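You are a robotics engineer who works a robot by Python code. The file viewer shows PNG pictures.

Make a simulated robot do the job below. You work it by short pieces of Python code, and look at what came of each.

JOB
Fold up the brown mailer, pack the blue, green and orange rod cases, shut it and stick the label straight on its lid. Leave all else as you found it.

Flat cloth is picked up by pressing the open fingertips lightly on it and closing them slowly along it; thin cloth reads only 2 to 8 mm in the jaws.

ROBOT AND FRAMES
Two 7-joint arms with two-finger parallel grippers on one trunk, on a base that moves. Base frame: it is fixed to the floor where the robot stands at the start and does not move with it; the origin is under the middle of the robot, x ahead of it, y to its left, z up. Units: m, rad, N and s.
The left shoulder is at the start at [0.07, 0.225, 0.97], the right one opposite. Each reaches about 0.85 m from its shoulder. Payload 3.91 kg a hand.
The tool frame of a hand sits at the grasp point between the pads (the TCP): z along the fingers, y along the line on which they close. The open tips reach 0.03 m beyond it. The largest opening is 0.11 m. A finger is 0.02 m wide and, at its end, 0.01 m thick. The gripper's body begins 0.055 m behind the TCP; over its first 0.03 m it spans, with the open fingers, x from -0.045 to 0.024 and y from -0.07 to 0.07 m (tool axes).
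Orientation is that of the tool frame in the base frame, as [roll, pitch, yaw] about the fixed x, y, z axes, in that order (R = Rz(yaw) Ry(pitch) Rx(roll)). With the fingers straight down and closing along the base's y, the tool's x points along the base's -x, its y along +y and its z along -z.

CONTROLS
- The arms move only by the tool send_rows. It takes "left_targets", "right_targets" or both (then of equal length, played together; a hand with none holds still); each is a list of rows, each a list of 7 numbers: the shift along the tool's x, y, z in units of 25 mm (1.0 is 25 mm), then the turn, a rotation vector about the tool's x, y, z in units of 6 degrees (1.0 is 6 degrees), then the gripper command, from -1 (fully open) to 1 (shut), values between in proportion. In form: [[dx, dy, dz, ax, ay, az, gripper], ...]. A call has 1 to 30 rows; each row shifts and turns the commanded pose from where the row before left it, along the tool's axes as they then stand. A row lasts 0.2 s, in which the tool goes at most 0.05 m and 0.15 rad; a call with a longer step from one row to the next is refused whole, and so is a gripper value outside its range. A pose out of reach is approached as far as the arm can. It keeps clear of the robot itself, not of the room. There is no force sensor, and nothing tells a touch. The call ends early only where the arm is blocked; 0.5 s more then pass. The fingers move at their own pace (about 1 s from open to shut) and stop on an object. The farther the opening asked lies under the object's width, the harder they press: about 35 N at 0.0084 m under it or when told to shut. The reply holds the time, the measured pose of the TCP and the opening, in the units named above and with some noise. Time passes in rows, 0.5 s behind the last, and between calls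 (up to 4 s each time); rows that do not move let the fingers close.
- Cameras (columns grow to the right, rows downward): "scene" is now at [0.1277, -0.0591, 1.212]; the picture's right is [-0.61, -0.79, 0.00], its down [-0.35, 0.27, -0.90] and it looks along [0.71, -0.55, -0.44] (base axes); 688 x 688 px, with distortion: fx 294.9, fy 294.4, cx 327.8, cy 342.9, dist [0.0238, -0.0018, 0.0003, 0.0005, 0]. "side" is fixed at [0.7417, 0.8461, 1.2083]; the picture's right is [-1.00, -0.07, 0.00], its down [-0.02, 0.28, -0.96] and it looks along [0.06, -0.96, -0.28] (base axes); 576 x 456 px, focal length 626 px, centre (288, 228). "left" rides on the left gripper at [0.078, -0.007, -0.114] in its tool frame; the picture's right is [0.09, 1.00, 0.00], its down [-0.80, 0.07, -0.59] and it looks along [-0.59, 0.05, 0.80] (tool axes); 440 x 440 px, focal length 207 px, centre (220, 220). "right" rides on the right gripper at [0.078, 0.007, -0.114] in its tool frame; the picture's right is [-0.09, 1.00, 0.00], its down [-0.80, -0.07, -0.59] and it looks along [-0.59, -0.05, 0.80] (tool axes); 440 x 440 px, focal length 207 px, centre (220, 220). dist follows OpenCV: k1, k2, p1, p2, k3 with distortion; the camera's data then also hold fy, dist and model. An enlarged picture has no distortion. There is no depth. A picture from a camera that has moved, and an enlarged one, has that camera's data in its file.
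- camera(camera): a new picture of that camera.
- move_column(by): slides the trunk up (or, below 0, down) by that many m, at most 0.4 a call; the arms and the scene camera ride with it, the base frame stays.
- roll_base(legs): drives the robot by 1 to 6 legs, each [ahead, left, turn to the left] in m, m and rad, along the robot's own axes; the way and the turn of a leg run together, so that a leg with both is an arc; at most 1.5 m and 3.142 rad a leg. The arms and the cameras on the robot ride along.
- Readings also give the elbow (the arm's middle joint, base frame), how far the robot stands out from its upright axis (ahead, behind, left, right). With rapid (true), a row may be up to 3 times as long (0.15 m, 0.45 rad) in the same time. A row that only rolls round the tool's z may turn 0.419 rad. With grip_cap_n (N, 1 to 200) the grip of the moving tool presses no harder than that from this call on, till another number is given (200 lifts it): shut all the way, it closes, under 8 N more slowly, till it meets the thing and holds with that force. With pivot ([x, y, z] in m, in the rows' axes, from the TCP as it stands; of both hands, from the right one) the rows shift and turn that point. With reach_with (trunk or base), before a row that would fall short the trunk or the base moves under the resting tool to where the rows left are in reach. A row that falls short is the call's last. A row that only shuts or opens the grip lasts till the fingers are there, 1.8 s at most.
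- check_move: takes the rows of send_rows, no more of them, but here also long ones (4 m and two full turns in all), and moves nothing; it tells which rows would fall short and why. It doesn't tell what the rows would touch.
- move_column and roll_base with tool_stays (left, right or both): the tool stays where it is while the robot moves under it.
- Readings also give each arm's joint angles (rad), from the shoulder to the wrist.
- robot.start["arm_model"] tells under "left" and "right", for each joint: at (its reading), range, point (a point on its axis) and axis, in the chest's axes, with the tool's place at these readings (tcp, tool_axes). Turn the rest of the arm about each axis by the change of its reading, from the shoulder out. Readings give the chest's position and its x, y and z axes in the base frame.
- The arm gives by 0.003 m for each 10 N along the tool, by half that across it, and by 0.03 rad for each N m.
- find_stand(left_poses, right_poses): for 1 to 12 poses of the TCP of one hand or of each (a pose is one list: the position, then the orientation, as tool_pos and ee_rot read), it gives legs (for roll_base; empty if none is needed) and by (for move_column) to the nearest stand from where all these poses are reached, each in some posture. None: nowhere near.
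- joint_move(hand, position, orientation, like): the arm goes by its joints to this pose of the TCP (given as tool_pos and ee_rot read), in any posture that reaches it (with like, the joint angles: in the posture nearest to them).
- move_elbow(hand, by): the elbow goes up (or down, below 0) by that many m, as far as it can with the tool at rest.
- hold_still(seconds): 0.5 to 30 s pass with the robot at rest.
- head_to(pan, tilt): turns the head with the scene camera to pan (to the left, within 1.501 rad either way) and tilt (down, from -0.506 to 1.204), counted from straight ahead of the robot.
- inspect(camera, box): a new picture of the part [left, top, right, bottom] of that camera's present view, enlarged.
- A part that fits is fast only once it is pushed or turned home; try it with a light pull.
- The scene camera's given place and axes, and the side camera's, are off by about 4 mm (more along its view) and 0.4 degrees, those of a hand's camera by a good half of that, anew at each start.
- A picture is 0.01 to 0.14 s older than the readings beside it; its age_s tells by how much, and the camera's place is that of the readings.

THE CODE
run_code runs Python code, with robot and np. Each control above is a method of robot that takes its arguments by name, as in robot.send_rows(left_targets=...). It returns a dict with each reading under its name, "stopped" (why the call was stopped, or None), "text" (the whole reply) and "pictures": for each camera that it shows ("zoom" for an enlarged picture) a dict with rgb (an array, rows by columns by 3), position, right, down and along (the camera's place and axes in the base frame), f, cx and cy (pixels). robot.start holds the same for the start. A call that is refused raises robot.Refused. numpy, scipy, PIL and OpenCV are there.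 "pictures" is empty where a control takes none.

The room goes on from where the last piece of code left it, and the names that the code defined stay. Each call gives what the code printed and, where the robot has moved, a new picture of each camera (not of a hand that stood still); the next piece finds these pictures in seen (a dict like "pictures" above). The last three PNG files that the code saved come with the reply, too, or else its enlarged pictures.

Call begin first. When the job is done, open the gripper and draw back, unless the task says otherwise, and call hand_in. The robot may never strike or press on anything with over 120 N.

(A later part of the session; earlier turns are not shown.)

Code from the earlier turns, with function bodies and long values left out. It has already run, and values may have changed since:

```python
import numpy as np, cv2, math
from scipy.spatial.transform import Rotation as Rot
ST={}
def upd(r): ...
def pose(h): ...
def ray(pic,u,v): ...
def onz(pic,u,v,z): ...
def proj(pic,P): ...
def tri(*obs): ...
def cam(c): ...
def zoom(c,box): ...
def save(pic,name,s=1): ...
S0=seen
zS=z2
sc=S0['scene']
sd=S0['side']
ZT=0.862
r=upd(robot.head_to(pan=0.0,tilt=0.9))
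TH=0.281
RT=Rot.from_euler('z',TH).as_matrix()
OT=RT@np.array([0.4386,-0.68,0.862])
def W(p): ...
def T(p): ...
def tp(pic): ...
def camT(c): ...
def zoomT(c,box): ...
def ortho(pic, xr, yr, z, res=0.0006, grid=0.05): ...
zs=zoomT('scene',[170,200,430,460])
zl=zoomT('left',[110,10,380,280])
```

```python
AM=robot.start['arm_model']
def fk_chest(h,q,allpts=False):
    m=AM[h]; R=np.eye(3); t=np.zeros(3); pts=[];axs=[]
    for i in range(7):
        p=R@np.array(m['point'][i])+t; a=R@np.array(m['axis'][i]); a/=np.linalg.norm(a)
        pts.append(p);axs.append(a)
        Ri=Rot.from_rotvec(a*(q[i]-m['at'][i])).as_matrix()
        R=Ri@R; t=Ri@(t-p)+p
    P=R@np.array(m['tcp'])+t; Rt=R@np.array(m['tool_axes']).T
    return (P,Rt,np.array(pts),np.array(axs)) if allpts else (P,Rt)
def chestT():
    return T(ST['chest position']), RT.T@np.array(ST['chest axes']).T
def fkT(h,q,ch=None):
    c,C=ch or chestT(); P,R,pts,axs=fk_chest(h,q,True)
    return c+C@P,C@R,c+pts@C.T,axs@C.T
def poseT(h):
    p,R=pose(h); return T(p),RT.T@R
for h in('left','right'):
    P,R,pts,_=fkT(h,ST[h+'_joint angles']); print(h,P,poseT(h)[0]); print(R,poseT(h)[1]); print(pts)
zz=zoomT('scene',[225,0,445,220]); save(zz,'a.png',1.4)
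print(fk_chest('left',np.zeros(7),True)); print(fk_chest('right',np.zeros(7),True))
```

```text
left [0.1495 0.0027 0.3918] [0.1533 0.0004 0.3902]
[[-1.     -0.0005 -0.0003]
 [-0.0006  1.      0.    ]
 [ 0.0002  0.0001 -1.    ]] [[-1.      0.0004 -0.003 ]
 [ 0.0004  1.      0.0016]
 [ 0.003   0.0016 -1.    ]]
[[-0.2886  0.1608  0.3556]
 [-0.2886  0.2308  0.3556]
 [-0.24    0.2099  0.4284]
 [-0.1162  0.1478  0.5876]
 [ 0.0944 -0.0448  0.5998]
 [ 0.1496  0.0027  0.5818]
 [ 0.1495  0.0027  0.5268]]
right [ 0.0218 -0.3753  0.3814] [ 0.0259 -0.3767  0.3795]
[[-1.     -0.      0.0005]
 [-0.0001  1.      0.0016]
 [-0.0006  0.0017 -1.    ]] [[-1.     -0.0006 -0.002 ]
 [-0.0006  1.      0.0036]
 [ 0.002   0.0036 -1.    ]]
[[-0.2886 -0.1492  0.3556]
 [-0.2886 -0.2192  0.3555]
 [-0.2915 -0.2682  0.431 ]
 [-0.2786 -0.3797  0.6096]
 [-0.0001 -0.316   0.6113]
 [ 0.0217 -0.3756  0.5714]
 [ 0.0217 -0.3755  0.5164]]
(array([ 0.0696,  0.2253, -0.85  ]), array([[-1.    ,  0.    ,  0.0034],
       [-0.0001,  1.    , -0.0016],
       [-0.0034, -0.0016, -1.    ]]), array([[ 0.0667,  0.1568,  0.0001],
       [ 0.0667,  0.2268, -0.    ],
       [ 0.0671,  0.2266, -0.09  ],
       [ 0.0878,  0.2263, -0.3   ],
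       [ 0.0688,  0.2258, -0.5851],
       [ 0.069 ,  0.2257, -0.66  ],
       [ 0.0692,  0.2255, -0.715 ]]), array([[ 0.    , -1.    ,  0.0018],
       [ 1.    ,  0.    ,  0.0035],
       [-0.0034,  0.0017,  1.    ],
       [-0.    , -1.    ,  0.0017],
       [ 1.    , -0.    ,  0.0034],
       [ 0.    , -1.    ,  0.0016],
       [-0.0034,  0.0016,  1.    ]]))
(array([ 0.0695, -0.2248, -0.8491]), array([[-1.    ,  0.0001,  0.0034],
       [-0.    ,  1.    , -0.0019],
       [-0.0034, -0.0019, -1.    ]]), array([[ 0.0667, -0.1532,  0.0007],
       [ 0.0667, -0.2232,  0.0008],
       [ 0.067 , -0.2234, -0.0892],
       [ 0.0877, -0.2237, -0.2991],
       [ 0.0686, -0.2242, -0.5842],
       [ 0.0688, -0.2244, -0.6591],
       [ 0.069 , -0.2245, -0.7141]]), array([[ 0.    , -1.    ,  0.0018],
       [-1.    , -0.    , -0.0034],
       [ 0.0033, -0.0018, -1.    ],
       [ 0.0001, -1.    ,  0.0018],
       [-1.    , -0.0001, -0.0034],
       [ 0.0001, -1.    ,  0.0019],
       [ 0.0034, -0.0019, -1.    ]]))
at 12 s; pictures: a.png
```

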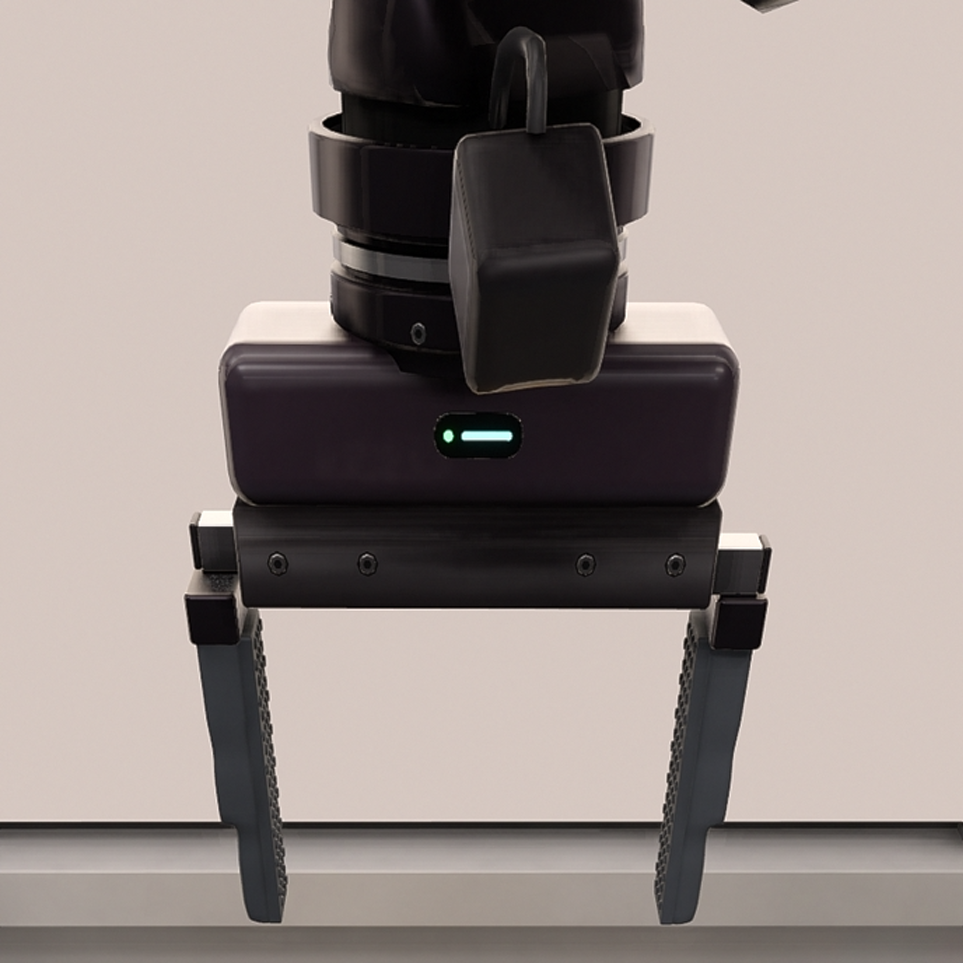

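```python
from scipy.optimize import least_squares
def rot(ax,deg): return Rot.from_euler(ax,deg,degrees=True).as_matrix()
RD=np.array([[-1,0,0],[0,1,0],[0,0,-1.]])
def mkR(z,y=None,x=None):
    z=np.array(z,float); z/=np.linalg.norm(z)
    if y is not None:
        y=np.array(y,float); y=y-z*(y@z); y/=np.linalg.norm(y); x=np.cross(y,z)
    else:
        x=np.array(x,float); x=x-z*(x@z); x/=np.linalg.norm(x); y=np.cross(z,x)
    return np.stack([x,y,z],1)
RNG=np.array(AM['left']['range'])
def _rod(a,t):
    K=np.array([[0,-a[2],a[1]],[a[2],0,-a[0]],[-a[1],a[0],0]]); return np.eye(3)+math.sin(t)*K+(1-math.cos(t))*K@K
_AMn={h:(np.array(AM[h]['point']),np.array([np.array(a)/np.linalg.norm(a) for a in AM[h]['axis']]),np.array(AM[h]['at']),np.array(AM[h]['tcp']),np.array(AM[h]['tool_axes']).T) for h in AM}
def fk_chest(h,q,allpts=False):
    P0,A0,at,tcp,TA=_AMn[h]; R=np.eye(3); t=np.zeros(3); pts=np.zeros((7,3));axs=np.zeros((7,3))
    for i in range(7):
        p=R@P0[i]+t; a=R@A0[i]; pts[i]=p; axs[i]=a
        Ri=_rod(a,q[i]-at[i]); R=Ri@R; t=Ri@(t-p)+p
    return (R@tcp+t,R@TA,pts,axs) if allpts else (R@tcp+t,R@TA)
def ik(h,p,R,q0,ch=None,it=60,center=True):
    q=np.array(q0,float); mid=RNG.mean(1); hw=(RNG[:,1]-RNG[:,0])/2
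    for k in range(it):
        P,Rt,pts,axs=fkT(h,q,ch)
        e=np.r_[p-P,0.3*Rot.from_matrix(R@Rt.T).as_rotvec()]
        J=np.vstack([np.cross(axs,P-pts).T,0.3*axs.T])
        Jp=J.T@np.linalg.inv(J@J.T+1e-4*np.eye(6))
        dq=Jp@e
        if center and k<it-8:
            s=(q-mid)/hw; dq+=(np.eye(7)-Jp@J)@(-0.25*s**5)
        n=np.abs(dq).max()
        if n>0.4: dq*=0.4/n
        q=np.clip(q+dq,RNG[:,0],RNG[:,1])
    P,Rt,pts,_=fkT(h,q,ch)
    err=np.linalg.norm(p-P)+0.3*np.linalg.norm(Rot.from_matrix(R@Rt.T).as_rotvec())
    marg=np.minimum(q-RNG[:,0],RNG[:,1]-q).min()
    return q,err,marg,pts
def iks(h,p,R,ch=None,n=12,seed=0):
    rs=np.random.RandomState(seed); out=[]
    for k in range(n):
        q0=RNG[:,0]+(RNG[:,1]-RNG[:,0])*rs.uniform(0.15,0.85,7)
        q,e,m,pts=ik(h,np.array(p,float),R,q0,ch)
        if e<0.002 and not any(np.abs(q-o[0]).max()<0.25 for o in out): out.append((q,m,pts[3]))
    return sorted(out,key=lambda o:-o[1])
for h,s in(('left',1),('right',-1)):
  for tilt in(0,30,60):
    R=rot('x',-s*tilt)@RD
    print(h,tilt,R[:,2])
    for o in iks(h,[0.2,s*0.1,0.05],R): print('  ',o[0].round(2),round(o[1],2),o[2])
```

```text
left 0 [ 0.  0. -1.]
   [ 1.67  0.29 -1.9   1.24 -1.32  0.19  2.53] 0.15 [0.0033 0.2993 0.3792]
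   [ 0.53 -0.11 -0.27  1.46  0.11 -2.    0.19] 0.0 [-0.1218  0.1936  0.1082]
left 30 [ 0.    -0.5   -0.866]
   [ 1.39  0.63 -1.51  1.36 -1.14  0.26  2.31] 0.32 [-0.0387  0.3919  0.3105]
   [ 0.51 -0.27  0.05  1.46  0.65 -2.01 -0.51] 0.0 [-0.1301  0.1509  0.1128]
left 60 [ 0.    -0.866 -0.5  ]
   [ 1.06  0.73 -1.22  1.26 -0.98  0.59  2.08] 0.48 [-0.0786  0.4163  0.2464]
right 0 [ 0.  0. -1.]
   [ 1.68  0.32 -1.9   1.26 -1.32  0.18  2.52] 0.15 [ 0.0009 -0.2966  0.38  ]
   [ 0.52 -0.09 -0.25  1.48  0.11 -2.01  0.17] 0.0 [-0.1233 -0.186   0.1066]
right 30 [ 0.     0.5   -0.866]
   [ 1.39  0.66 -1.53  1.36 -1.14  0.28  2.29] 0.32 [-0.0424 -0.3864  0.3127]
   [ 0.51 -0.28  0.1   1.48  0.55 -2.01 -0.46] 0.0 [-0.1315 -0.1375  0.1126]
right 60 [ 0.     0.866 -0.5  ]
   [ 1.07  0.75 -1.24  1.26 -0.98  0.62  2.07] 0.48 [-0.0808 -0.4094  0.2503]
at 12 s; pictures: none, as the robot has not moved
```

```python
CMD={}; GR={'left':-1.0,'right':-1.0}
def sync(h=None):
    for k in([h] if h else ['left','right']): CMD[k]=poseT(k)
sync()
def gcmd(op): return float(np.clip(1-2*op/0.11,-1,1))
def jm(h,p,R,like=None):
    p=np.array(p,float)
    kw=dict(hand=h,position=W(p).tolist(),orientation=Rot.from_matrix(RT@R).as_euler('xyz').tolist())
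    if like is not None: kw['like']=[float(x) for x in like]
    r=upd(robot.joint_move(**kw)); CMD[h]=(p,R)
    if r['stopped']: print('STOP',r['stopped']); sync(h)
    return r
def interp(a,b,n):
    (p0,R0),(p1,R1)=a,b; w=Rot.from_matrix(R0.T@R1).as_rotvec()
    return [(p0+(p1-p0)*k/n,R0@Rot.from_rotvec(w*k/n).as_matrix()) for k in range(1,n+1)]
def nsteps(a,b,v,w):
    return max(1,math.ceil(np.linalg.norm(b[0]-a[0])/v-1e-6),math.ceil(np.linalg.norm(Rot.from_matrix(a[1].T@b[1]).as_rotvec())/w-1e-6))
def torows(start,seq):
    p,R=start; rows=[]
    for p1,R1,g in seq:
        rows.append([float(x) for x in np.r_[R.T@(p1-p)/0.025,Rot.from_matrix(R.T@R1).as_rotvec()/math.radians(6),g]]); p,R=p1,R1
    return rows
def rep(hs=('left','right')):
    for h in hs:
        p,R=poseT(h); e=Rot.from_matrix(R@CMD[h][1].T).as_rotvec()
        q=np.array(ST[h+'_joint angles']); mg=np.minimum(q-RNG[:,0],RNG[:,1]-q)
        print(h[0],'p',p,'err mm',((p-CMD[h][0])*1000).round(1),'deg',np.degrees(e).round(1),'open',ST[h+'_opening'],'jm %.2f(j%d)'%(mg.min(),mg.argmin()+1))
def play(seqs,quiet=False,**kw):
    n=max(len(s) for s in seqs.values())
    seqs={h:list(s)+[s[-1]]*(n-len(s)) for h,s in seqs.items()}
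    for i in range(0,n,30):
        a={h+'_targets':torows(CMD[h],s[i:i+30]) for h,s in seqs.items()}
        r=upd(robot.send_rows(**a,**kw))
        for h,s in seqs.items():
            l=s[i:i+30][-1]; CMD[h]=(l[0],l[1]); GR[h]=l[2]
        if r['stopped']:
            print('STOPPED:',r['stopped']); rep(seqs.keys())
            for h in seqs: sync(h)
            raise RuntimeError('stopped')
    if not quiet: rep(seqs.keys())
    return r
def mkseq(h,wps,v=0.03,w=0.12,start=None):
    cur=start or CMD[h]; g=GR[h]; seq=[]
    for wp in wps:
        p=cur[0] if wp[0] is None else np.array(wp[0],float); R=cur[1] if len(wp)<2 or wp[1] is None else wp[1]
        if len(wp)>2 and wp[2] is not None: g=gcmd(wp[2])
        seq+=[(a,b,g) for a,b in interp(cur,(p,R),nsteps(cur,(p,R),v,w))]; cur=(p,R)
    return seq
def go(left=None,right=None,v=0.03,w=0.12,quiet=False,**kw):
    seqs={}
    for h,wps in(('left',left),('right',right)):
        if wps is not None: seqs[h]=mkseq(h,wps if isinstance(wps,list) else [wps],v,w)
    return play(seqs,quiet,**kw)
def chk(h,wps):
    s=mkseq(h,wps if isinstance(wps,list) else [wps],0.05,0.15)
    if len(s)>30: s=s[len(s)%2==0::2] if len(s)<=60 else s[(len(s)-1)%3::3]
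    r=robot.check_move(**{h+'_targets':torows(CMD[h],s)}); print(r['text'])
RL=rot('x',-15)@RD; RR=rot('x',15)@RD
q=iks('left',[0.22,0.2,0.25],RL)[0][0]; print(q)
r=jm('left',[0.22,0.2,0.25],RL,q); print(r['text'])
q=iks('right',[0.22,-0.15,0.25],RR)[0][0]; print(q)
r=jm('right',[0.22,-0.15,0.25],RR,q); rep()
```

```text
[ 2.1568  0.5368 -2.1044  1.2633 -1.3392  0.7401  2.2896]
time_s: 14.3
left_tool_pos: [0.7666, -0.2783, 1.1122]
left_ee_rot: [-2.885, -0.002, -2.863]
left_opening: 0.11
left_joint angles: [2.157, 0.548, -2.084, 1.279, -1.358, 0.724, 2.29]
left_elbow: [0.4468, -0.1908, 1.3584]
right_tool_pos: [0.7389, -0.8849, 1.2427]
right_ee_rot: [3.14, -0.002, -2.86]
right_opening: 0.1101
right_joint angles: [0.042, 2.564, 0.171, 1.791, -1.468, 1.009, 1.92]
right_elbow: [0.4447, -0.9764, 1.4728]
trunk travel left (down, up): [-0.713, 0.227]
robot x, y, heading: [0.261, -0.6293, 0.279]
stands out: [0.632, 0.265, 0.446, 0.46]
chest position: [0.2677, -0.6243, 1.2178]
chest axes: [[0.9608, 0.2773, -0.0037], [-0.2773, 0.9608, 0.0005], [0.0037, 0.0006, 1.0]]
head pan, tilt: [0.002, 0.901]
[ 2.1335  0.4864 -2.0522  1.2743 -1.3233  0.7198  2.3734]
l p [0.2204 0.2003 0.2496] err mm [ 0.4  0.3 -0.4] deg [ 0.3  0.2 -0.1] open 0.11 jm 0.08(j5)
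r p [ 0.221  -0.1494  0.2499] err mm [ 1.   0.6 -0.1] deg [-0.  -0.1 -0.3] open 0.1101 jm 0.30(j5)
at 20 s; pictures: scene, right, left, side
```

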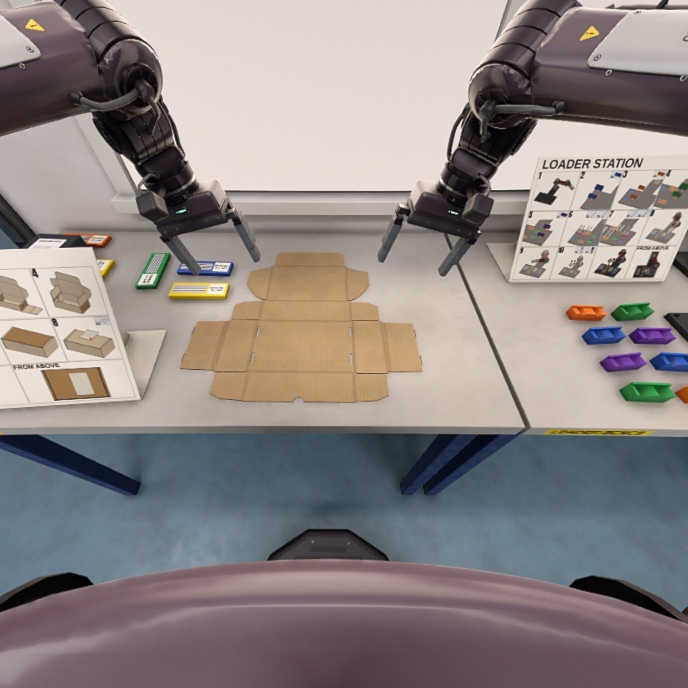

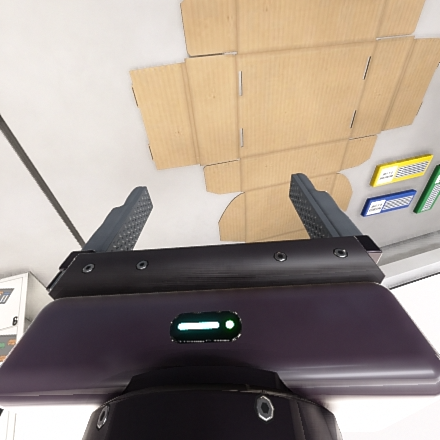

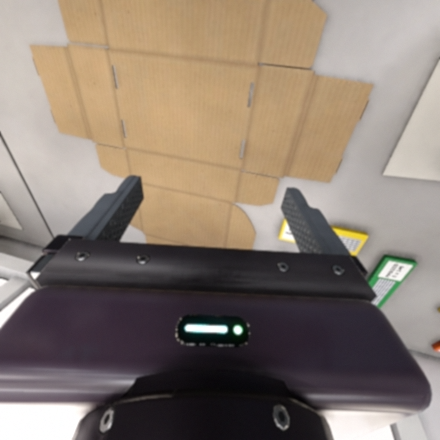

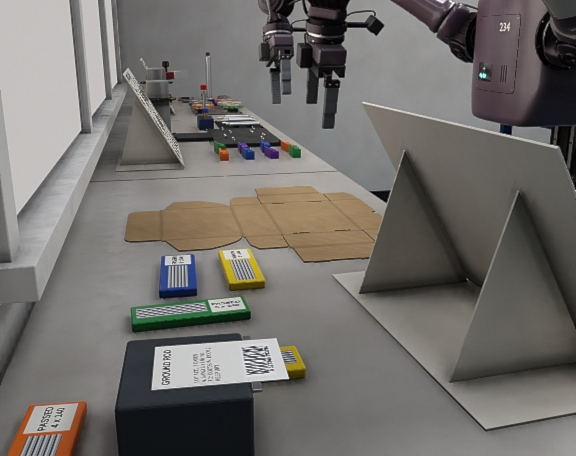

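```python
FEAT=np.array([[0.246,0.1805],[0.165,0.181],[0.244,-0.048],[0.163,-0.047],[0.062,0.068],[0.278,0.337],[0.136,0.337],[0.272,-0.205],[0.130,-0.203],[0.355,0.178],[0.352,-0.048]])
VIEWS=[]
def grab(c):
    full=camT(c); uv=proj(full,np.c_[FEAT,np.full(len(FEAT),0.002)])
    H,Wd=full['rgb'].shape[:2]
    for i,(u,v) in enumerate(uv):
        d=np.linalg.norm(np.r_[FEAT[i],0]-full['position']); hw=max(0.035*full['f']/d,Wd/12)
        if c in('left','right'):
            if v>165 and (u<170 or u>270) or v>215: continue
        if u<hw or v<hw or u>Wd-hw or v>H-hw: continue
        z=zoomT(c,[u-hw,v-hw,u+hw,v+hw])
        VIEWS.append(dict(c=c,i=i,pic=z,full={k:full[k] for k in('position','right','down','along')},n=grab.n))
    grab.n+=1
grab.n=0
import time; t0=time.time()
grab('scene'); grab('side'); grab('left'); grab('right'); print(len(VIEWS),time.time()-t0)
go(right=([0.2,-0.25,0.25],RR),quiet=True)
for p,R in[([0.17,0.07,0.17],RD),([0.2,0.12,0.17],rot('z',50)@rot('x',-10)@RD),([0.22,0.10,0.17],rot('z',100)@RD)]:
    chk('left',(p,R))
    print(ik('left',np.array(p),R,ST['left_joint angles'])[:3])
for p,R in[([0.2,0.12,0.17],rot('z',-50)@rot('x',-10)@RD),([0.22,0.10,0.17],rot('z',-100)@RD)]:
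    chk('left',(p,R))
    print(ik('left',np.array(p),R,ST['left_joint angles'])[:3])
```

```text
35 27.6772198677063
every row is in reach
(array([ 2.0231,  0.2549, -1.9868,  1.4455, -1.3367,  0.4675,  2.7246]), np.float64(4.50401893382713e-16), np.float64(0.12934110211909156))
left hand would fall short: row 5, 6 (row 5: joint 5, 7 at its end (1 is at the shoulder); short by 0.02 m and 0.14 rad; another posture of the arm reaches the last pose; with reach_with the robot looks for a place from which the rows are in reach)
(array([ 1.6493,  0.5191, -1.4309,  1.4672, -1.4661, -0.019 ,  3.002 ]), np.float64(0.15630051865861824), np.float64(0.0))
left hand would fall short: row 5, 6, 7, 8, 9, 10, 11, 12 (row 5: joint 5, 7 at its end (1 is at the shoulder); short by 0.007 m and 0.087 rad; another posture of the arm reaches the last pose; with reach_with the robot looks for a place from which the rows are in reach)
(array([ 1.9363,  0.1996,  0.6641,  0.0349, -1.4661, -2.0071,  3.002 ]), np.float64(0.4703426604203016), np.float64(0.0))
every row is in reach
(array([ 2.0448,  0.2804, -2.1673,  1.262 , -1.2656,  0.7402,  1.6337]), np.float64(3.3437228867400783e-16), np.float64(0.2004473194361096))
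every row is in reach
(array([ 2.0463,  0.1877, -2.1545,  1.2387, -1.2656,  0.5943,  0.8299]), np.float64(2.984712780706063e-16), np.float64(0.20047275316343383))
at 22 s; pictures: scene, right, side, 057_zoom.png, 058_zoom.png, 059_zoom.png
```

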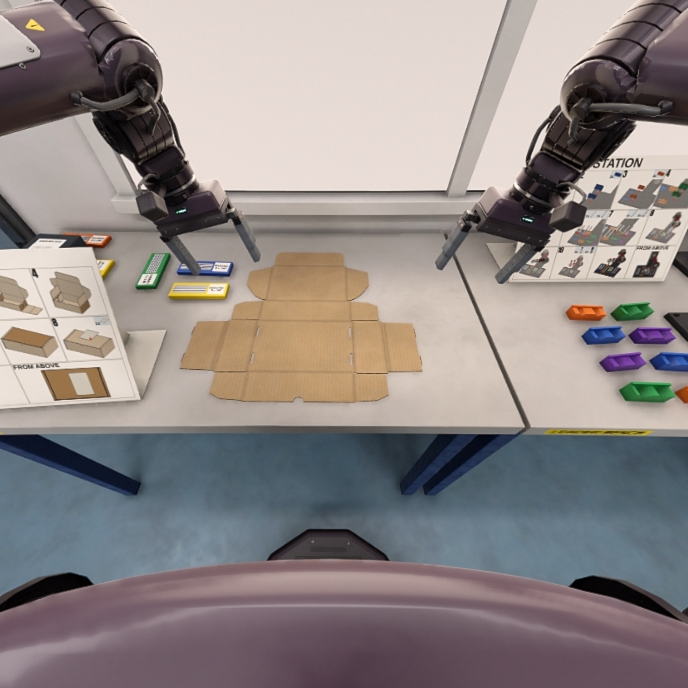

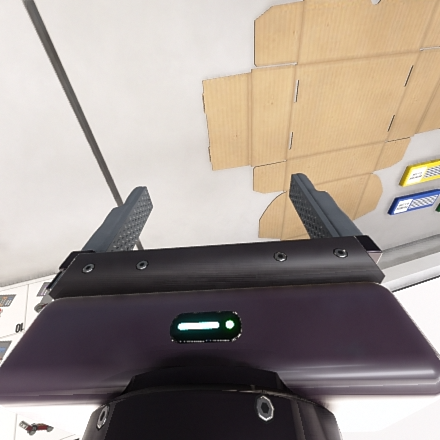

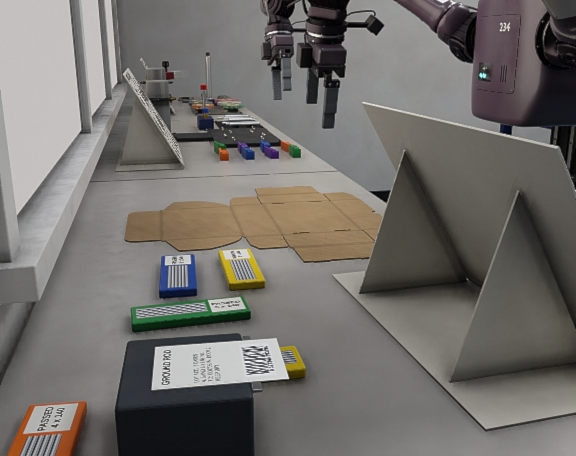

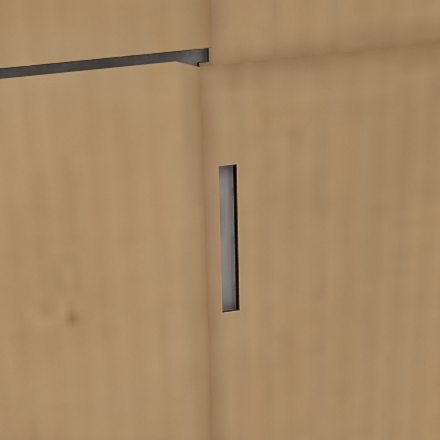

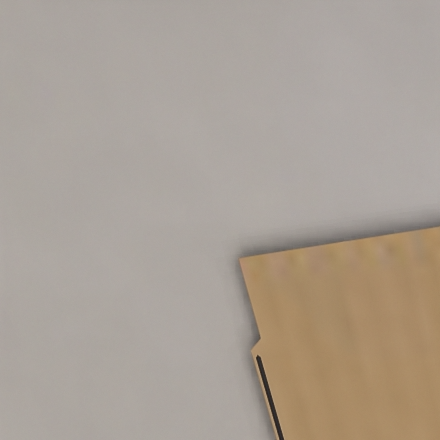

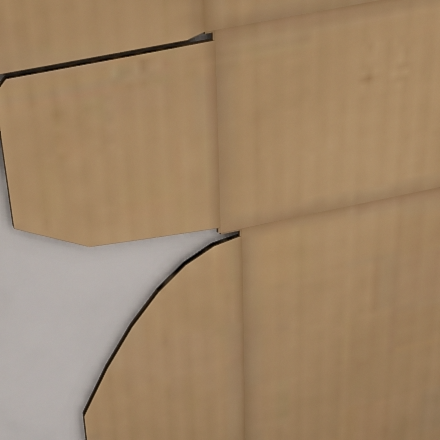

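```python
for p,R in[([0.15,0.07,0.17],RD),([0.2,0.12,0.17],rot('z',-50)@rot('x',-10)@RD),([0.20,0.0,0.17],rot('z',-130)@RD),([0.25,0.07,0.17],rot('z',-180)@RD)]:
    go(left=(p,R),quiet=True); robot.hold_still(seconds=0.5); grab('left')
go(left=[([0.2,0.15,0.22],rot('z',-90)@RD),([0.2,0.22,0.25],RL)])
for p,R in[([0.15,0.05,0.17],RD),([0.2,0.0,0.17],rot('z',50)@rot('x',10)@RD),([0.20,0.03,0.17],rot('z',130)@RD),([0.25,0.03,0.17],rot('z',179)@RD)]:
    go(right=(p,R),quiet=True); robot.hold_still(seconds=0.5); grab('right')
go(right=[([0.2,-0.1,0.22],rot('z',90)@RD),([0.2,-0.2,0.25],RR)])
print(len(VIEWS))
save(np.zeros((8,8,3),np.uint8),'a.png')
```

```text
l p [0.2014 0.2186 0.2526] err mm [ 1.4 -1.4  2.6] deg [0.1 0.2 0.1] open 0.11 jm 0.13(j5)
r p [ 0.2008 -0.2005  0.2515] err mm [ 0.8 -0.5  1.5] deg [ 0.3  0.2 -0. ] open 0.1101 jm 0.13(j5)
60
at 59 s; pictures: scene, right, left, side, a.png
```

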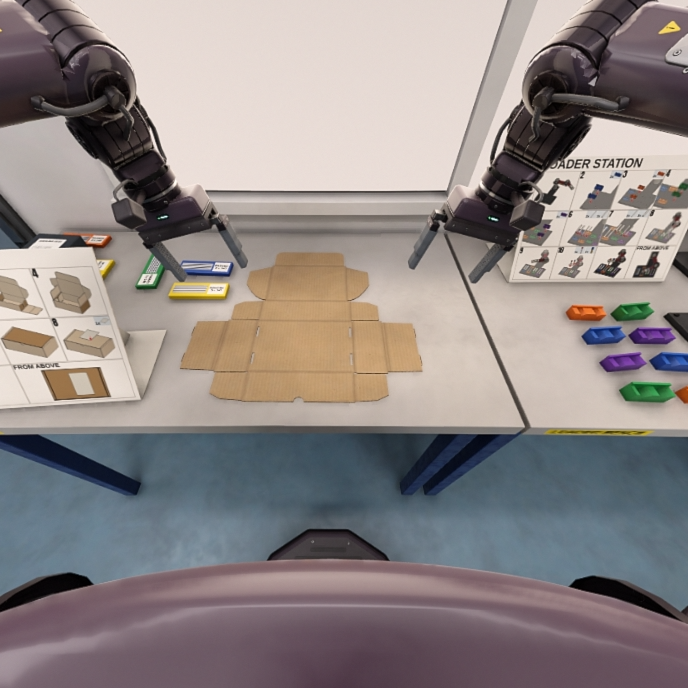

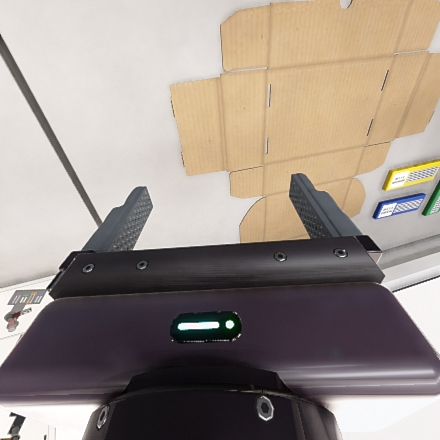

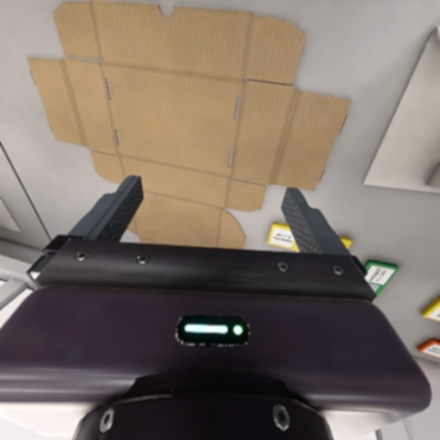

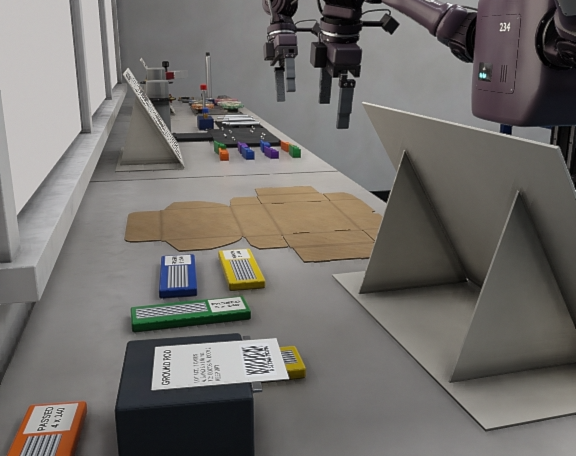

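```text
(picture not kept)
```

```python
def brown(im):
    f=im.astype(np.float32); c=(f[...,0]-f[...,2])/(f[...,0]+f[...,2]+1); 
    m=(c>0.14); 
    med=np.median(f[...,0][m]) if m.sum()>10 else 100
    return cv2.GaussianBlur((m&(f[...,0]>0.6*med)).astype(np.float32),(0,0),1.5)
res=0.00025; hw=0.03
for V in VIEWS:
    x,y=FEAT[V['i']]; V['o']=ortho(V['pic'],(x-hw,x+hw-1e-9),(y-hw,y+hw-1e-9),0.002,res=res,grid=0)[:240,:240]; V['m']=brown(V['o'])
ref={V['i']:V for V in VIEWS if V['c']=='scene'}
OBS=[]
for V in VIEWS:
    i=V['i']; mx=40 if i<4 else 65; my=75 if i<4 else 65
    t=ref[i]['m'][mx:240-mx,my:240-my]
    cc=cv2.matchTemplate(V['m'],t,cv2.TM_CCOEFF_NORMED); _,s,_,(j,k)=cv2.minMaxLoc(cc)
    P=np.r_[FEAT[i][0]-(k-mx)*res,FEAT[i][1]-(j-my)*res,0.002]
    V['P']=P;V['s']=s
    print(V['n'],V['c'],i,round(s,2),((P[:2]-FEAT[i])*1000).round(1),end=' | ')
```

```text
0 scene 0 1.0 [0. 0.] | 0 scene 1 1.0 [0. 0.] | 0 scene 2 1.0 [0. 0.] | 0 scene 3 1.0 [0. 0.] | 0 scene 4 1.0 [0. 0.] | 0 scene 5 1.0 [0. 0.] | 0 scene 6 1.0 [0. 0.] | 0 scene 7 1.0 [0. 0.] | 0 scene 8 1.0 [0. 0.] | 0 scene 9 1.0 [0. 0.] | 0 scene 10 1.0 [0. 0.] | 1 side 0 0.99 [-4.5  2. ] | 1 side 1 0.99 [-4.8  2.3] | 1 side 2 0.97 [-5.5 -1.3] | 1 side 3 0.96 [-5.8 -1. ] | 1 side 4 0.99 [-5.5  0.8] | 1 side 5 1.0 [-4.   3.7] | 1 side 6 1.0 [ -3.  -10.5] | 1 side 7 1.0 [-6. -3.] | 1 side 8 1.0 [-6.5 -3.5] | 1 side 9 0.98 [-4.2  3.8] | 1 side 10 0.97 [-5.2  0.5] | 2 left 0 1.0 [ 5.2 -1.8] | 2 left 1 1.0 [ 6.  -1.8] | 2 left 2 0.99 [ 6.7 -1.3] | 2 left 3 0.99 [ 7.3 -1.5] | 2 left 6 1.0 [ 7.8 14.2] | 2 left 7 1.0 [ 8.  -1.5] | 2 left 9 0.99 [ 4.2 -1. ] | 3 right 0 0.99 [0.8 1.8] | 3 right 1 0.99 [1.3 1.5] | 3 right 2 0.98 [2.5 2.3] | 3 right 3 0.99 [3.3 1.5] | 3 right 8 1.0 [4.8 1.8] | 3 right 10 1.0 [1.5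 3. ] | 4 left 1 0.99 [ 3.  -2.5] | 4 left 3 0.99 [ 4.5 -0.3] | 4 left 4 1.0 [ 4.8 -1.8] | 5 left 0 0.99 [-1.8 -1.3] | 5 left 1 1.0 [-1.  -1.5] | 5 left 4 1.0 [ 0. -2.] | 6 left 2 0.99 [-3.8  5. ] | 6 left 3 0.99 [-2.5  4.5] | 6 left 4 1.0 [-2.  3.] | 6 left 10 0.99 [-5.5  6. ] | 7 left 0 0.99 [-2.5  7.8] | 7 left 2 0.99 [-1.   9.3] | 7 left 10 0.99 [-2.2 10. ] | 8 right 1 1.0 [1.8 0.8] | 8 right 3 0.99 [3.3 2.3] | 8 right 4 1.0 [3.5 0.5] | 9 right 2 0.98 [1.8 0.5] | 9 right 3 0.99 [3. 0.] | 9 right 4 1.0 [ 3.5 -1.5] | 10 right 2 0.98 [0.  2.5] | 10 right 3 0.99 [0.8 2. ] | 10 right 9 0.99 [-3.2  0.8] | 11 right 0 1.0 [1.8 0.8] | 11 right 2 0.99 [3.3 3.3] | 11 right 9 0.99 [0.  1.8] |
at 59 s; pictures: none, as the robot has not moved
```

```python
CN=['scene','side','left','right']
def camR(p): return np.stack([p['right'],p['down'],p['along']],1)
def corr(pic,base,x):
    Rb=camR(base); Rc=Rb@Rot.from_rotvec(x[:3]).as_matrix()@Rb.T
    q=dict(pic); q['position']=pic['position']+Rb@x[3:6]
    for k in('right','down','along'): q[k]=Rc@pic[k]
    return q
good=[V for V in VIEWS if V['i']!=6]
for V in good: V['uv']=proj(V['pic'],V['P'])[0]
NV=grab.n
def resid(x,show=False):
    cal=x[:24].reshape(4,6); F=x[24:46].reshape(11,2); z=x[46]; pv=x[47:].reshape(NV,6); r=[]
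    for V in good:
        q=corr(V['pic'],V['full'],cal[CN.index(V['c'])]+pv[V['n']])
        e=(onz(q,*V['uv'],z)[:2]-F[V['i']])/0.0003; r+=list(e)
    for k in range(4):
        s=1 if k<2 else 0.6
        r+=list(cal[k,:3]/(0.007*s))+list(cal[k,3:]/(0.004*s))
    r+=list((pv/np.r_[[0.0012]*3,[0.0003]*3]).ravel())+list((F-FEAT).ravel()/0.05)
    return np.array(r)
x0=np.r_[np.zeros(24),FEAT.ravel(),0.002,np.zeros(NV*6)]
sol=least_squares(resid,x0,x_scale=0.001,loss='soft_l1')
x=sol.x; CAL={c:x[6*k:6*k+6] for k,c in enumerate(CN)}
for c in CN: print(c,np.degrees(CAL[c][:3]).round(2),(CAL[c][3:]*1000).round(1))
print('z',x[46]); print((x[24:46].reshape(11,2)-FEAT)*1000)
r=resid(x); print('rms mm',np.sqrt(np.mean(r[:2*len(good)]**2))*0.3); print(np.abs(x[47:].reshape(NV,6)).max(0))
```

```text
scene [-0.26 -0.12 -0.21] [-1.  -2.7  1.4]
side [-0.15 -0.37 -0.04] [ 2.4  0.7 -0.4]
left [0.08 0.12 0.15] [ 4.3 -1.8 -1.8]
right [-0.04 -0.21  0.04] [ 1.1 -1.  -0.6]
z -0.00143892540569147
[[1.2772 3.1739]
 [1.3237 3.1166]
 [2.2247 2.3947]
 [2.3187 2.1048]
 [1.657  2.2076]
 [0.4763 3.6458]
 [0.     0.    ]
 [3.015  2.0174]
 [3.0562 1.3411]
 [1.1326 3.7195]
 [2.1541 3.1112]]
rms mm 0.16946937017087707
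[0.0042 0.0036 0.0014 0.0013 0.0005 0.0006]
at 59 s; pictures: none, as the robot has not moved
```

```python
print(np.abs(camR(VIEWS[0]['pic'])-camR(VIEWS[0]['full'])).max(),np.abs(camR(VIEWS[30]['pic'])-camR(VIEWS[30]['full'])).max())
def cT(pic,c): q=tp(pic); return corr(q,q,CAL[c])
def camT(c): return cT(cam(c),c)
def zoomT(c,box): return cT(zoom(c,box),c)
def sT(c): return cT(seen[c],c)
go(right=[([0.2,-0.28,0.10],RD,0.0),([0.2,-0.28,0.04],RD)])
for z in [0.034,0.032,0.030,0.029,0.028,0.027,0.026,0.025,0.024,0.023]:
    go(right=([0.2,-0.28,z],RD),quiet=True); p=poseT('right')[0]; print(z,p,round((p[2]-z)*1000,1))
    if p[2]-z>0.003: break
for k in range(2):
    go(right=(None,)); 
go(right=([0.2,-0.28,0.04],RD))
```

```text
0.0 0.0
r p [ 0.2004 -0.2813  0.0403] err mm [ 0.4 -1.3  0.3] deg [0.4 0.3 0.1] open 0.0 jm 0.32(j5)
0.034 [ 0.2003 -0.2791  0.0343] 0.3
0.032 [ 0.2013 -0.2805  0.0309] -1.1
0.03 [ 0.2016 -0.2808  0.032 ] 2.0
0.029 [ 0.2002 -0.2798  0.0297] 0.7
0.028 [ 0.2006 -0.2797  0.0283] 0.3
0.027 [ 0.2008 -0.2798  0.0281] 1.1
0.026 [ 0.2008 -0.2798  0.028 ] 2.0
0.025 [ 0.2008 -0.2796  0.028 ] 3.0
r p [ 0.2008 -0.2795  0.028 ] err mm [0.8 0.5 3. ] deg [-0.2  0.1 -0.1] open 0.0 jm 0.34(j5)
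r p [ 0.2008 -0.2795  0.028 ] err mm [0.8 0.5 3. ] deg [-0.2  0.1 -0.1] open 0.0 jm 0.34(j5)
r p [ 0.2009 -0.2791  0.0392] err mm [ 0.9  0.9 -0.8] deg [ 0.   0.2 -0. ] open 0.0 jm 0.31(j5)
at 67 s; pictures: scene, right, side
```

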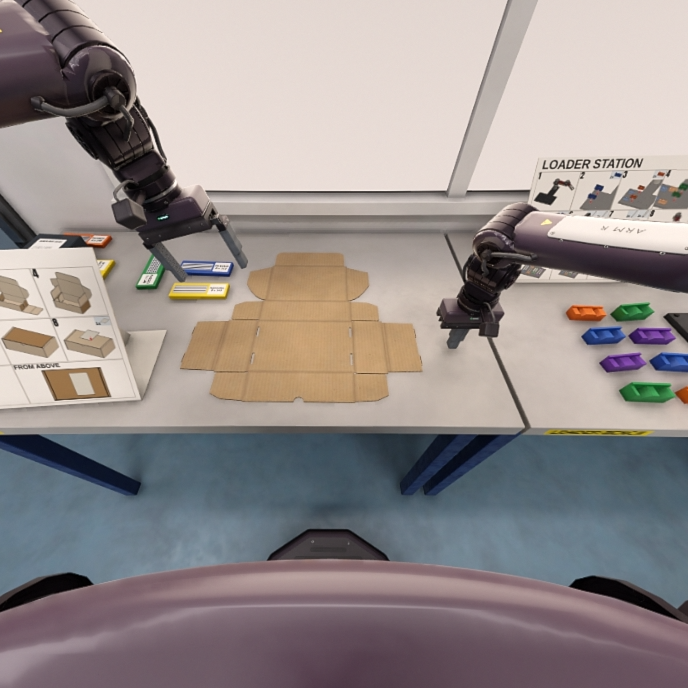

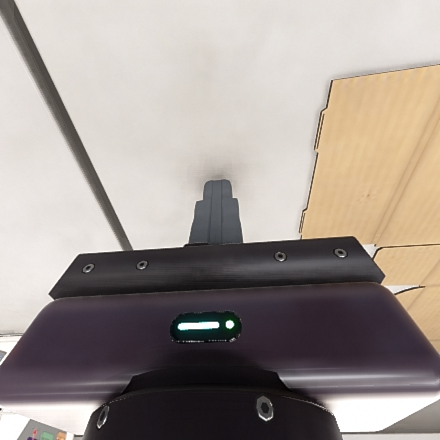

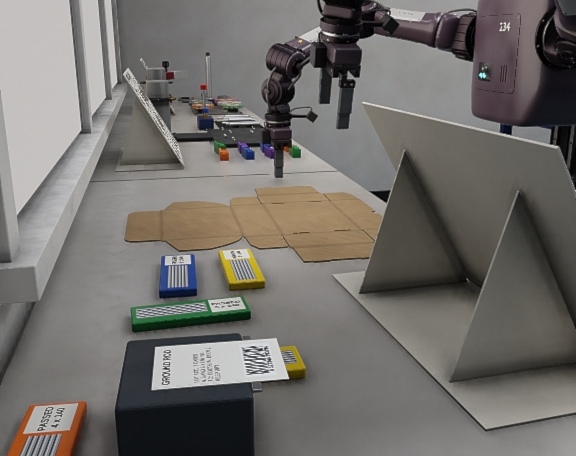

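```python
go(right=[([0.2,-0.28,0.06],RD),([0.2,0.0,0.06],RD),([0.2,0.0,0.036],RD)],quiet=True)
for z in [0.032,0.030,0.029,0.028,0.027]:
    go(right=([0.2,0,z],RD),quiet=True); p=poseT('right')[0]; print(z,p,round((p[2]-z)*1000,1))
zz=zoomT('scene',[305,280,365,350]); za=zz['rgb']
p=poseT('right')[0]; u,v=proj(camT('side'),p)[0]
zb=zoomT('side',[u-50,v-45,u+50,v+35])['rgb']
save(np.hstack([za[:456+100][100:],zb]),'a.png')
go(right=([0.2,0,0.06],RD))
```

```text
0.032 [ 0.2005 -0.001   0.0362] 4.2
0.03 [ 0.2003 -0.0012  0.0313] 1.3
0.029 [0.1998 0.0007 0.0303] 1.3
0.028 [0.1998 0.0007 0.0303] 2.3
0.027 [0.1997 0.0008 0.0303] 3.3
r p [0.1994 0.0004 0.0609] err mm [-0.6  0.4  0.9] deg [-0.1  0.1 -0.1] open 0.0 jm 0.21(j5)
at 73 s; pictures: scene, right, side, a.png
```

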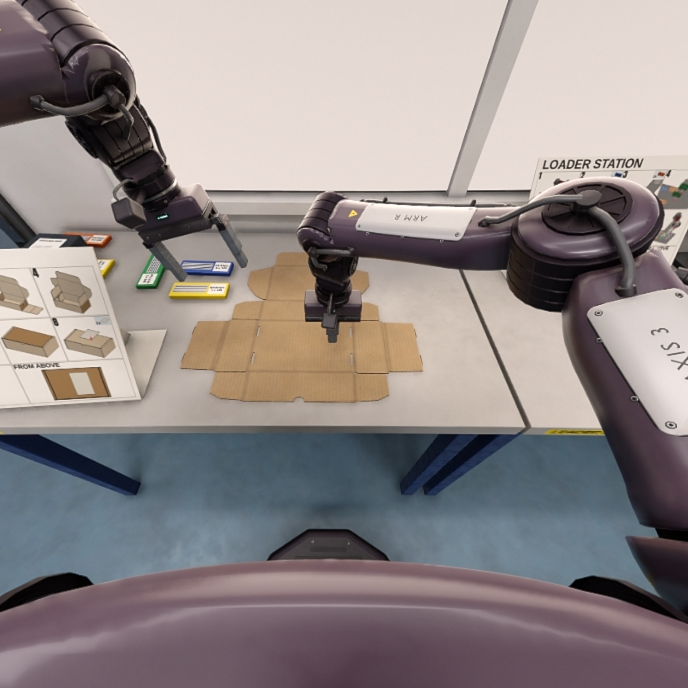

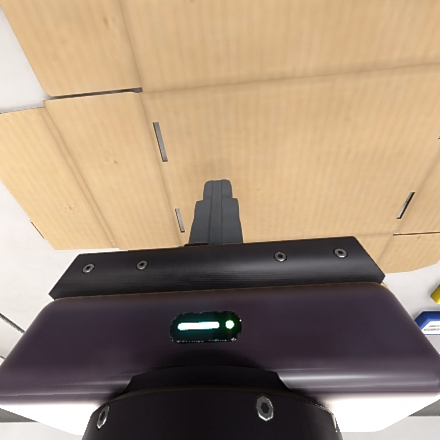

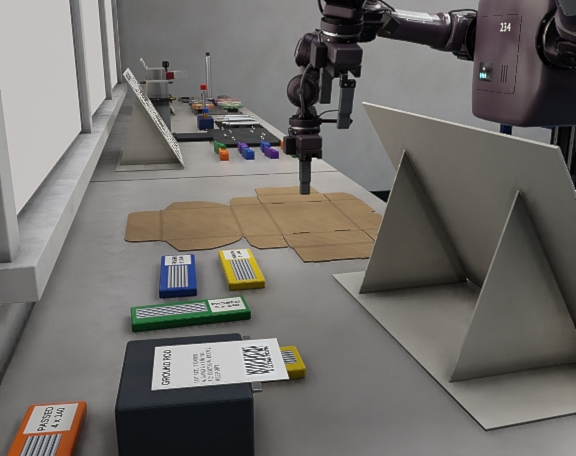

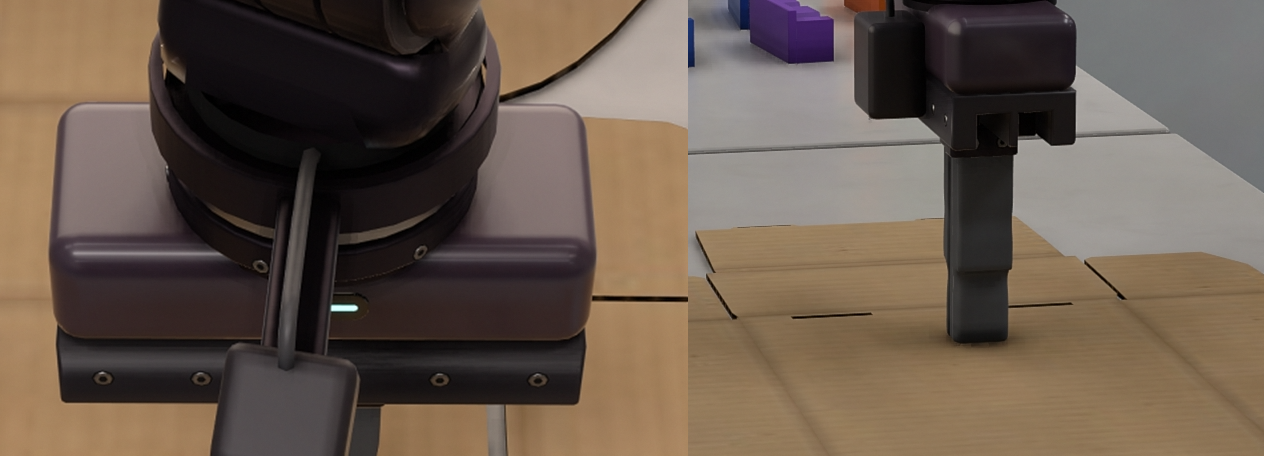

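```python
def resid2(x): return np.r_[resid(x),(x[46]-0.0002)/0.00005]
sol=least_squares(resid2,x,x_scale=0.001,loss='soft_l1'); x=sol.x; CAL={c:x[6*k:6*k+6].copy() for k,c in enumerate(CN)}
r=resid(x); print('rms',np.sqrt(np.mean(r[:2*len(good)]**2))*0.3,x[46])
OT[2]=0.860
for h in CMD: CMD[h]=(CMD[h][0]+[0,0,0.002],CMD[h][1])
# mailer model: flat coords (a back, b left); each panel: parent, hinge point, outward dir, polygon
HA,HB=0.077,0.120
def sym(pl): return pl+[(a,-b) for a,b in pl[::-1]]
PAN={'base':(None,None,None,[(-HA,-HB),(-HA,HB),(HA,HB),(HA,-HB)])}
PAN['F']=('base',(-HA,0),(-1,0),sym([(-HA,0.117),(-0.149,0.117),(-0.149,0.011),(-0.139,0.005)]))
PAN['B']=('base',(HA,0),(1,0),sym([(HA,0.117),(0.150,0.117)]))
PAN['lid']=('B',(0.150,0),(1,0),sym([(0.150,0.110),(0.299,0.110)]))
PAN['tuck']=('lid',(0.299,0),(1,0),sym([(0.299,0.105),(0.350,0.105),(0.362,0.100),(0.367,0.088)]))
for n,s in(('L',1),('R',-1)):
    m=lambda pl:[(a,s*b) for a,b in pl]
    PAN['eF'+n]=('F',(0,s*0.117),(0,s),m([(-0.080,0.117),(-0.080,0.186),(-0.083,0.189),(-0.132,0.189),(-0.144,0.165),(-0.147,0.117)]))
    PAN['eB'+n]=('B',(0,s*0.117),(0,s),m([(0.080,0.117),(0.080,0.186),(0.083,0.189),(0.132,0.189),(0.144,0.165),(0.148,0.117)]))
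    PAN['S'+n]=('base',(0,s*HB),(0,s),m([(-0.078,HB),(-0.078,0.193),(0.078,0.193),(0.078,HB)]))
    PAN['T'+n]=('S'+n,(0,s*0.193),(0,s),m([(-0.074,0.193),(-0.074,0.1995),(0.074,0.1995),(0.074,0.193)]))
    PAN['I'+n]=('T'+n,(0,s*0.1995),(0,s),m([(-0.074,0.1995),(-0.071,0.2705),(-0.055,0.2705),(-0.053,0.2735),(-0.028,0.2735),(-0.026,0.2705),(0.026,0.2705),(0.028,0.2735),(0.053,0.2735),(0.055,0.2705),(0.071,0.2705),(0.074,0.1995)]))
    PAN['d'+n]=('lid',(0,s*0.110),(0,s),m([(0.152,0.110),(0.155,0.122),(0.166,0.140),(0.186,0.157),(0.214,0.173),(0.271,0.173),(0.293,0.110)]))
BOX=dict(x=0.2065,y=0.0692,yaw=-0.6); ANG={k:0.0 for k in PAN}
def frames(box=None,ang=None):
    box=box or BOX; ang=ang or ANG; Fm={}
    for k,(par,hp,od,pl) in PAN.items():
        if par is None: Fm[k]=(rot('z',box['yaw'])@box.get('R',np.eye(3)),np.array([box['x'],box['y'],box.get('z',0.0011)]))
        else:
            R,t=Fm[par]; ax=np.cross([od[0],od[1],0],[0,0,1.]); Ri=_rod(ax,math.radians(ang[k])); h=np.array([hp[0],hp[1],0.])
            Fm[k]=(R@Ri,t+R@(h-Ri@h))
    return Fm
def pp(k,a,b,c=0,box=None,ang=None):
    R,t=frames(box,ang)[k]; return t+R@np.array([a,b,c])
def polys(box=None,ang=None):
    Fm=frames(box,ang); return {k:np.c_[np.array(PAN[k][3]),np.zeros(len(PAN[k][3]))]@Fm[k][0].T+Fm[k][1] for k in PAN}
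def overlay(pic,s=1.0,only=None,box=None,ang=None):
    im=cv2.resize(pic['rgb'],None,fx=s,fy=s,interpolation=cv2.INTER_CUBIC).copy()
    for k,P in polys(box,ang).items():
        if only and k not in only: continue
        if ((P-pic['position'])@pic['along']).min()<0.02: continue
        uv=(proj(pic,P)*s-0.5)*16; cv2.polylines(im,[uv.astype(np.int32)],True,(0,255,255),1,cv2.LINE_AA,4)
    return im
def zat(c,P,rad):
    f=camT(c); u,v=proj(f,P)[0]; hw=rad*f['f']/((np.array(P)-f['position'])@f['along']); H,Wd=f['rgb'].shape[:2]
    hh=hw*H/Wd; hw=min(hw,Wd/2); hh=min(hh,H/2); u=np.clip(u,hw,Wd-hw); v=np.clip(v,hh,H-hh)
    return zoomT(c,[u-hw,v-hh,u+hw,v+hh])
go(right=([0.2,-0.25,0.2],rot('z',90)@RD))
z=zat('scene',[0.27,0.07,0],0.3); save(overlay(z,1.6),'a.png')
```

```text
rms 0.16985741887929776 0.00019773150080384987
r p [ 0.2019 -0.2508  0.1998] err mm [ 1.9 -0.8 -0.2] deg [ 0.3  0.  -0.2] open 0.0 jm 0.19(j3)
at 77 s; pictures: scene, right, side, a.png
```

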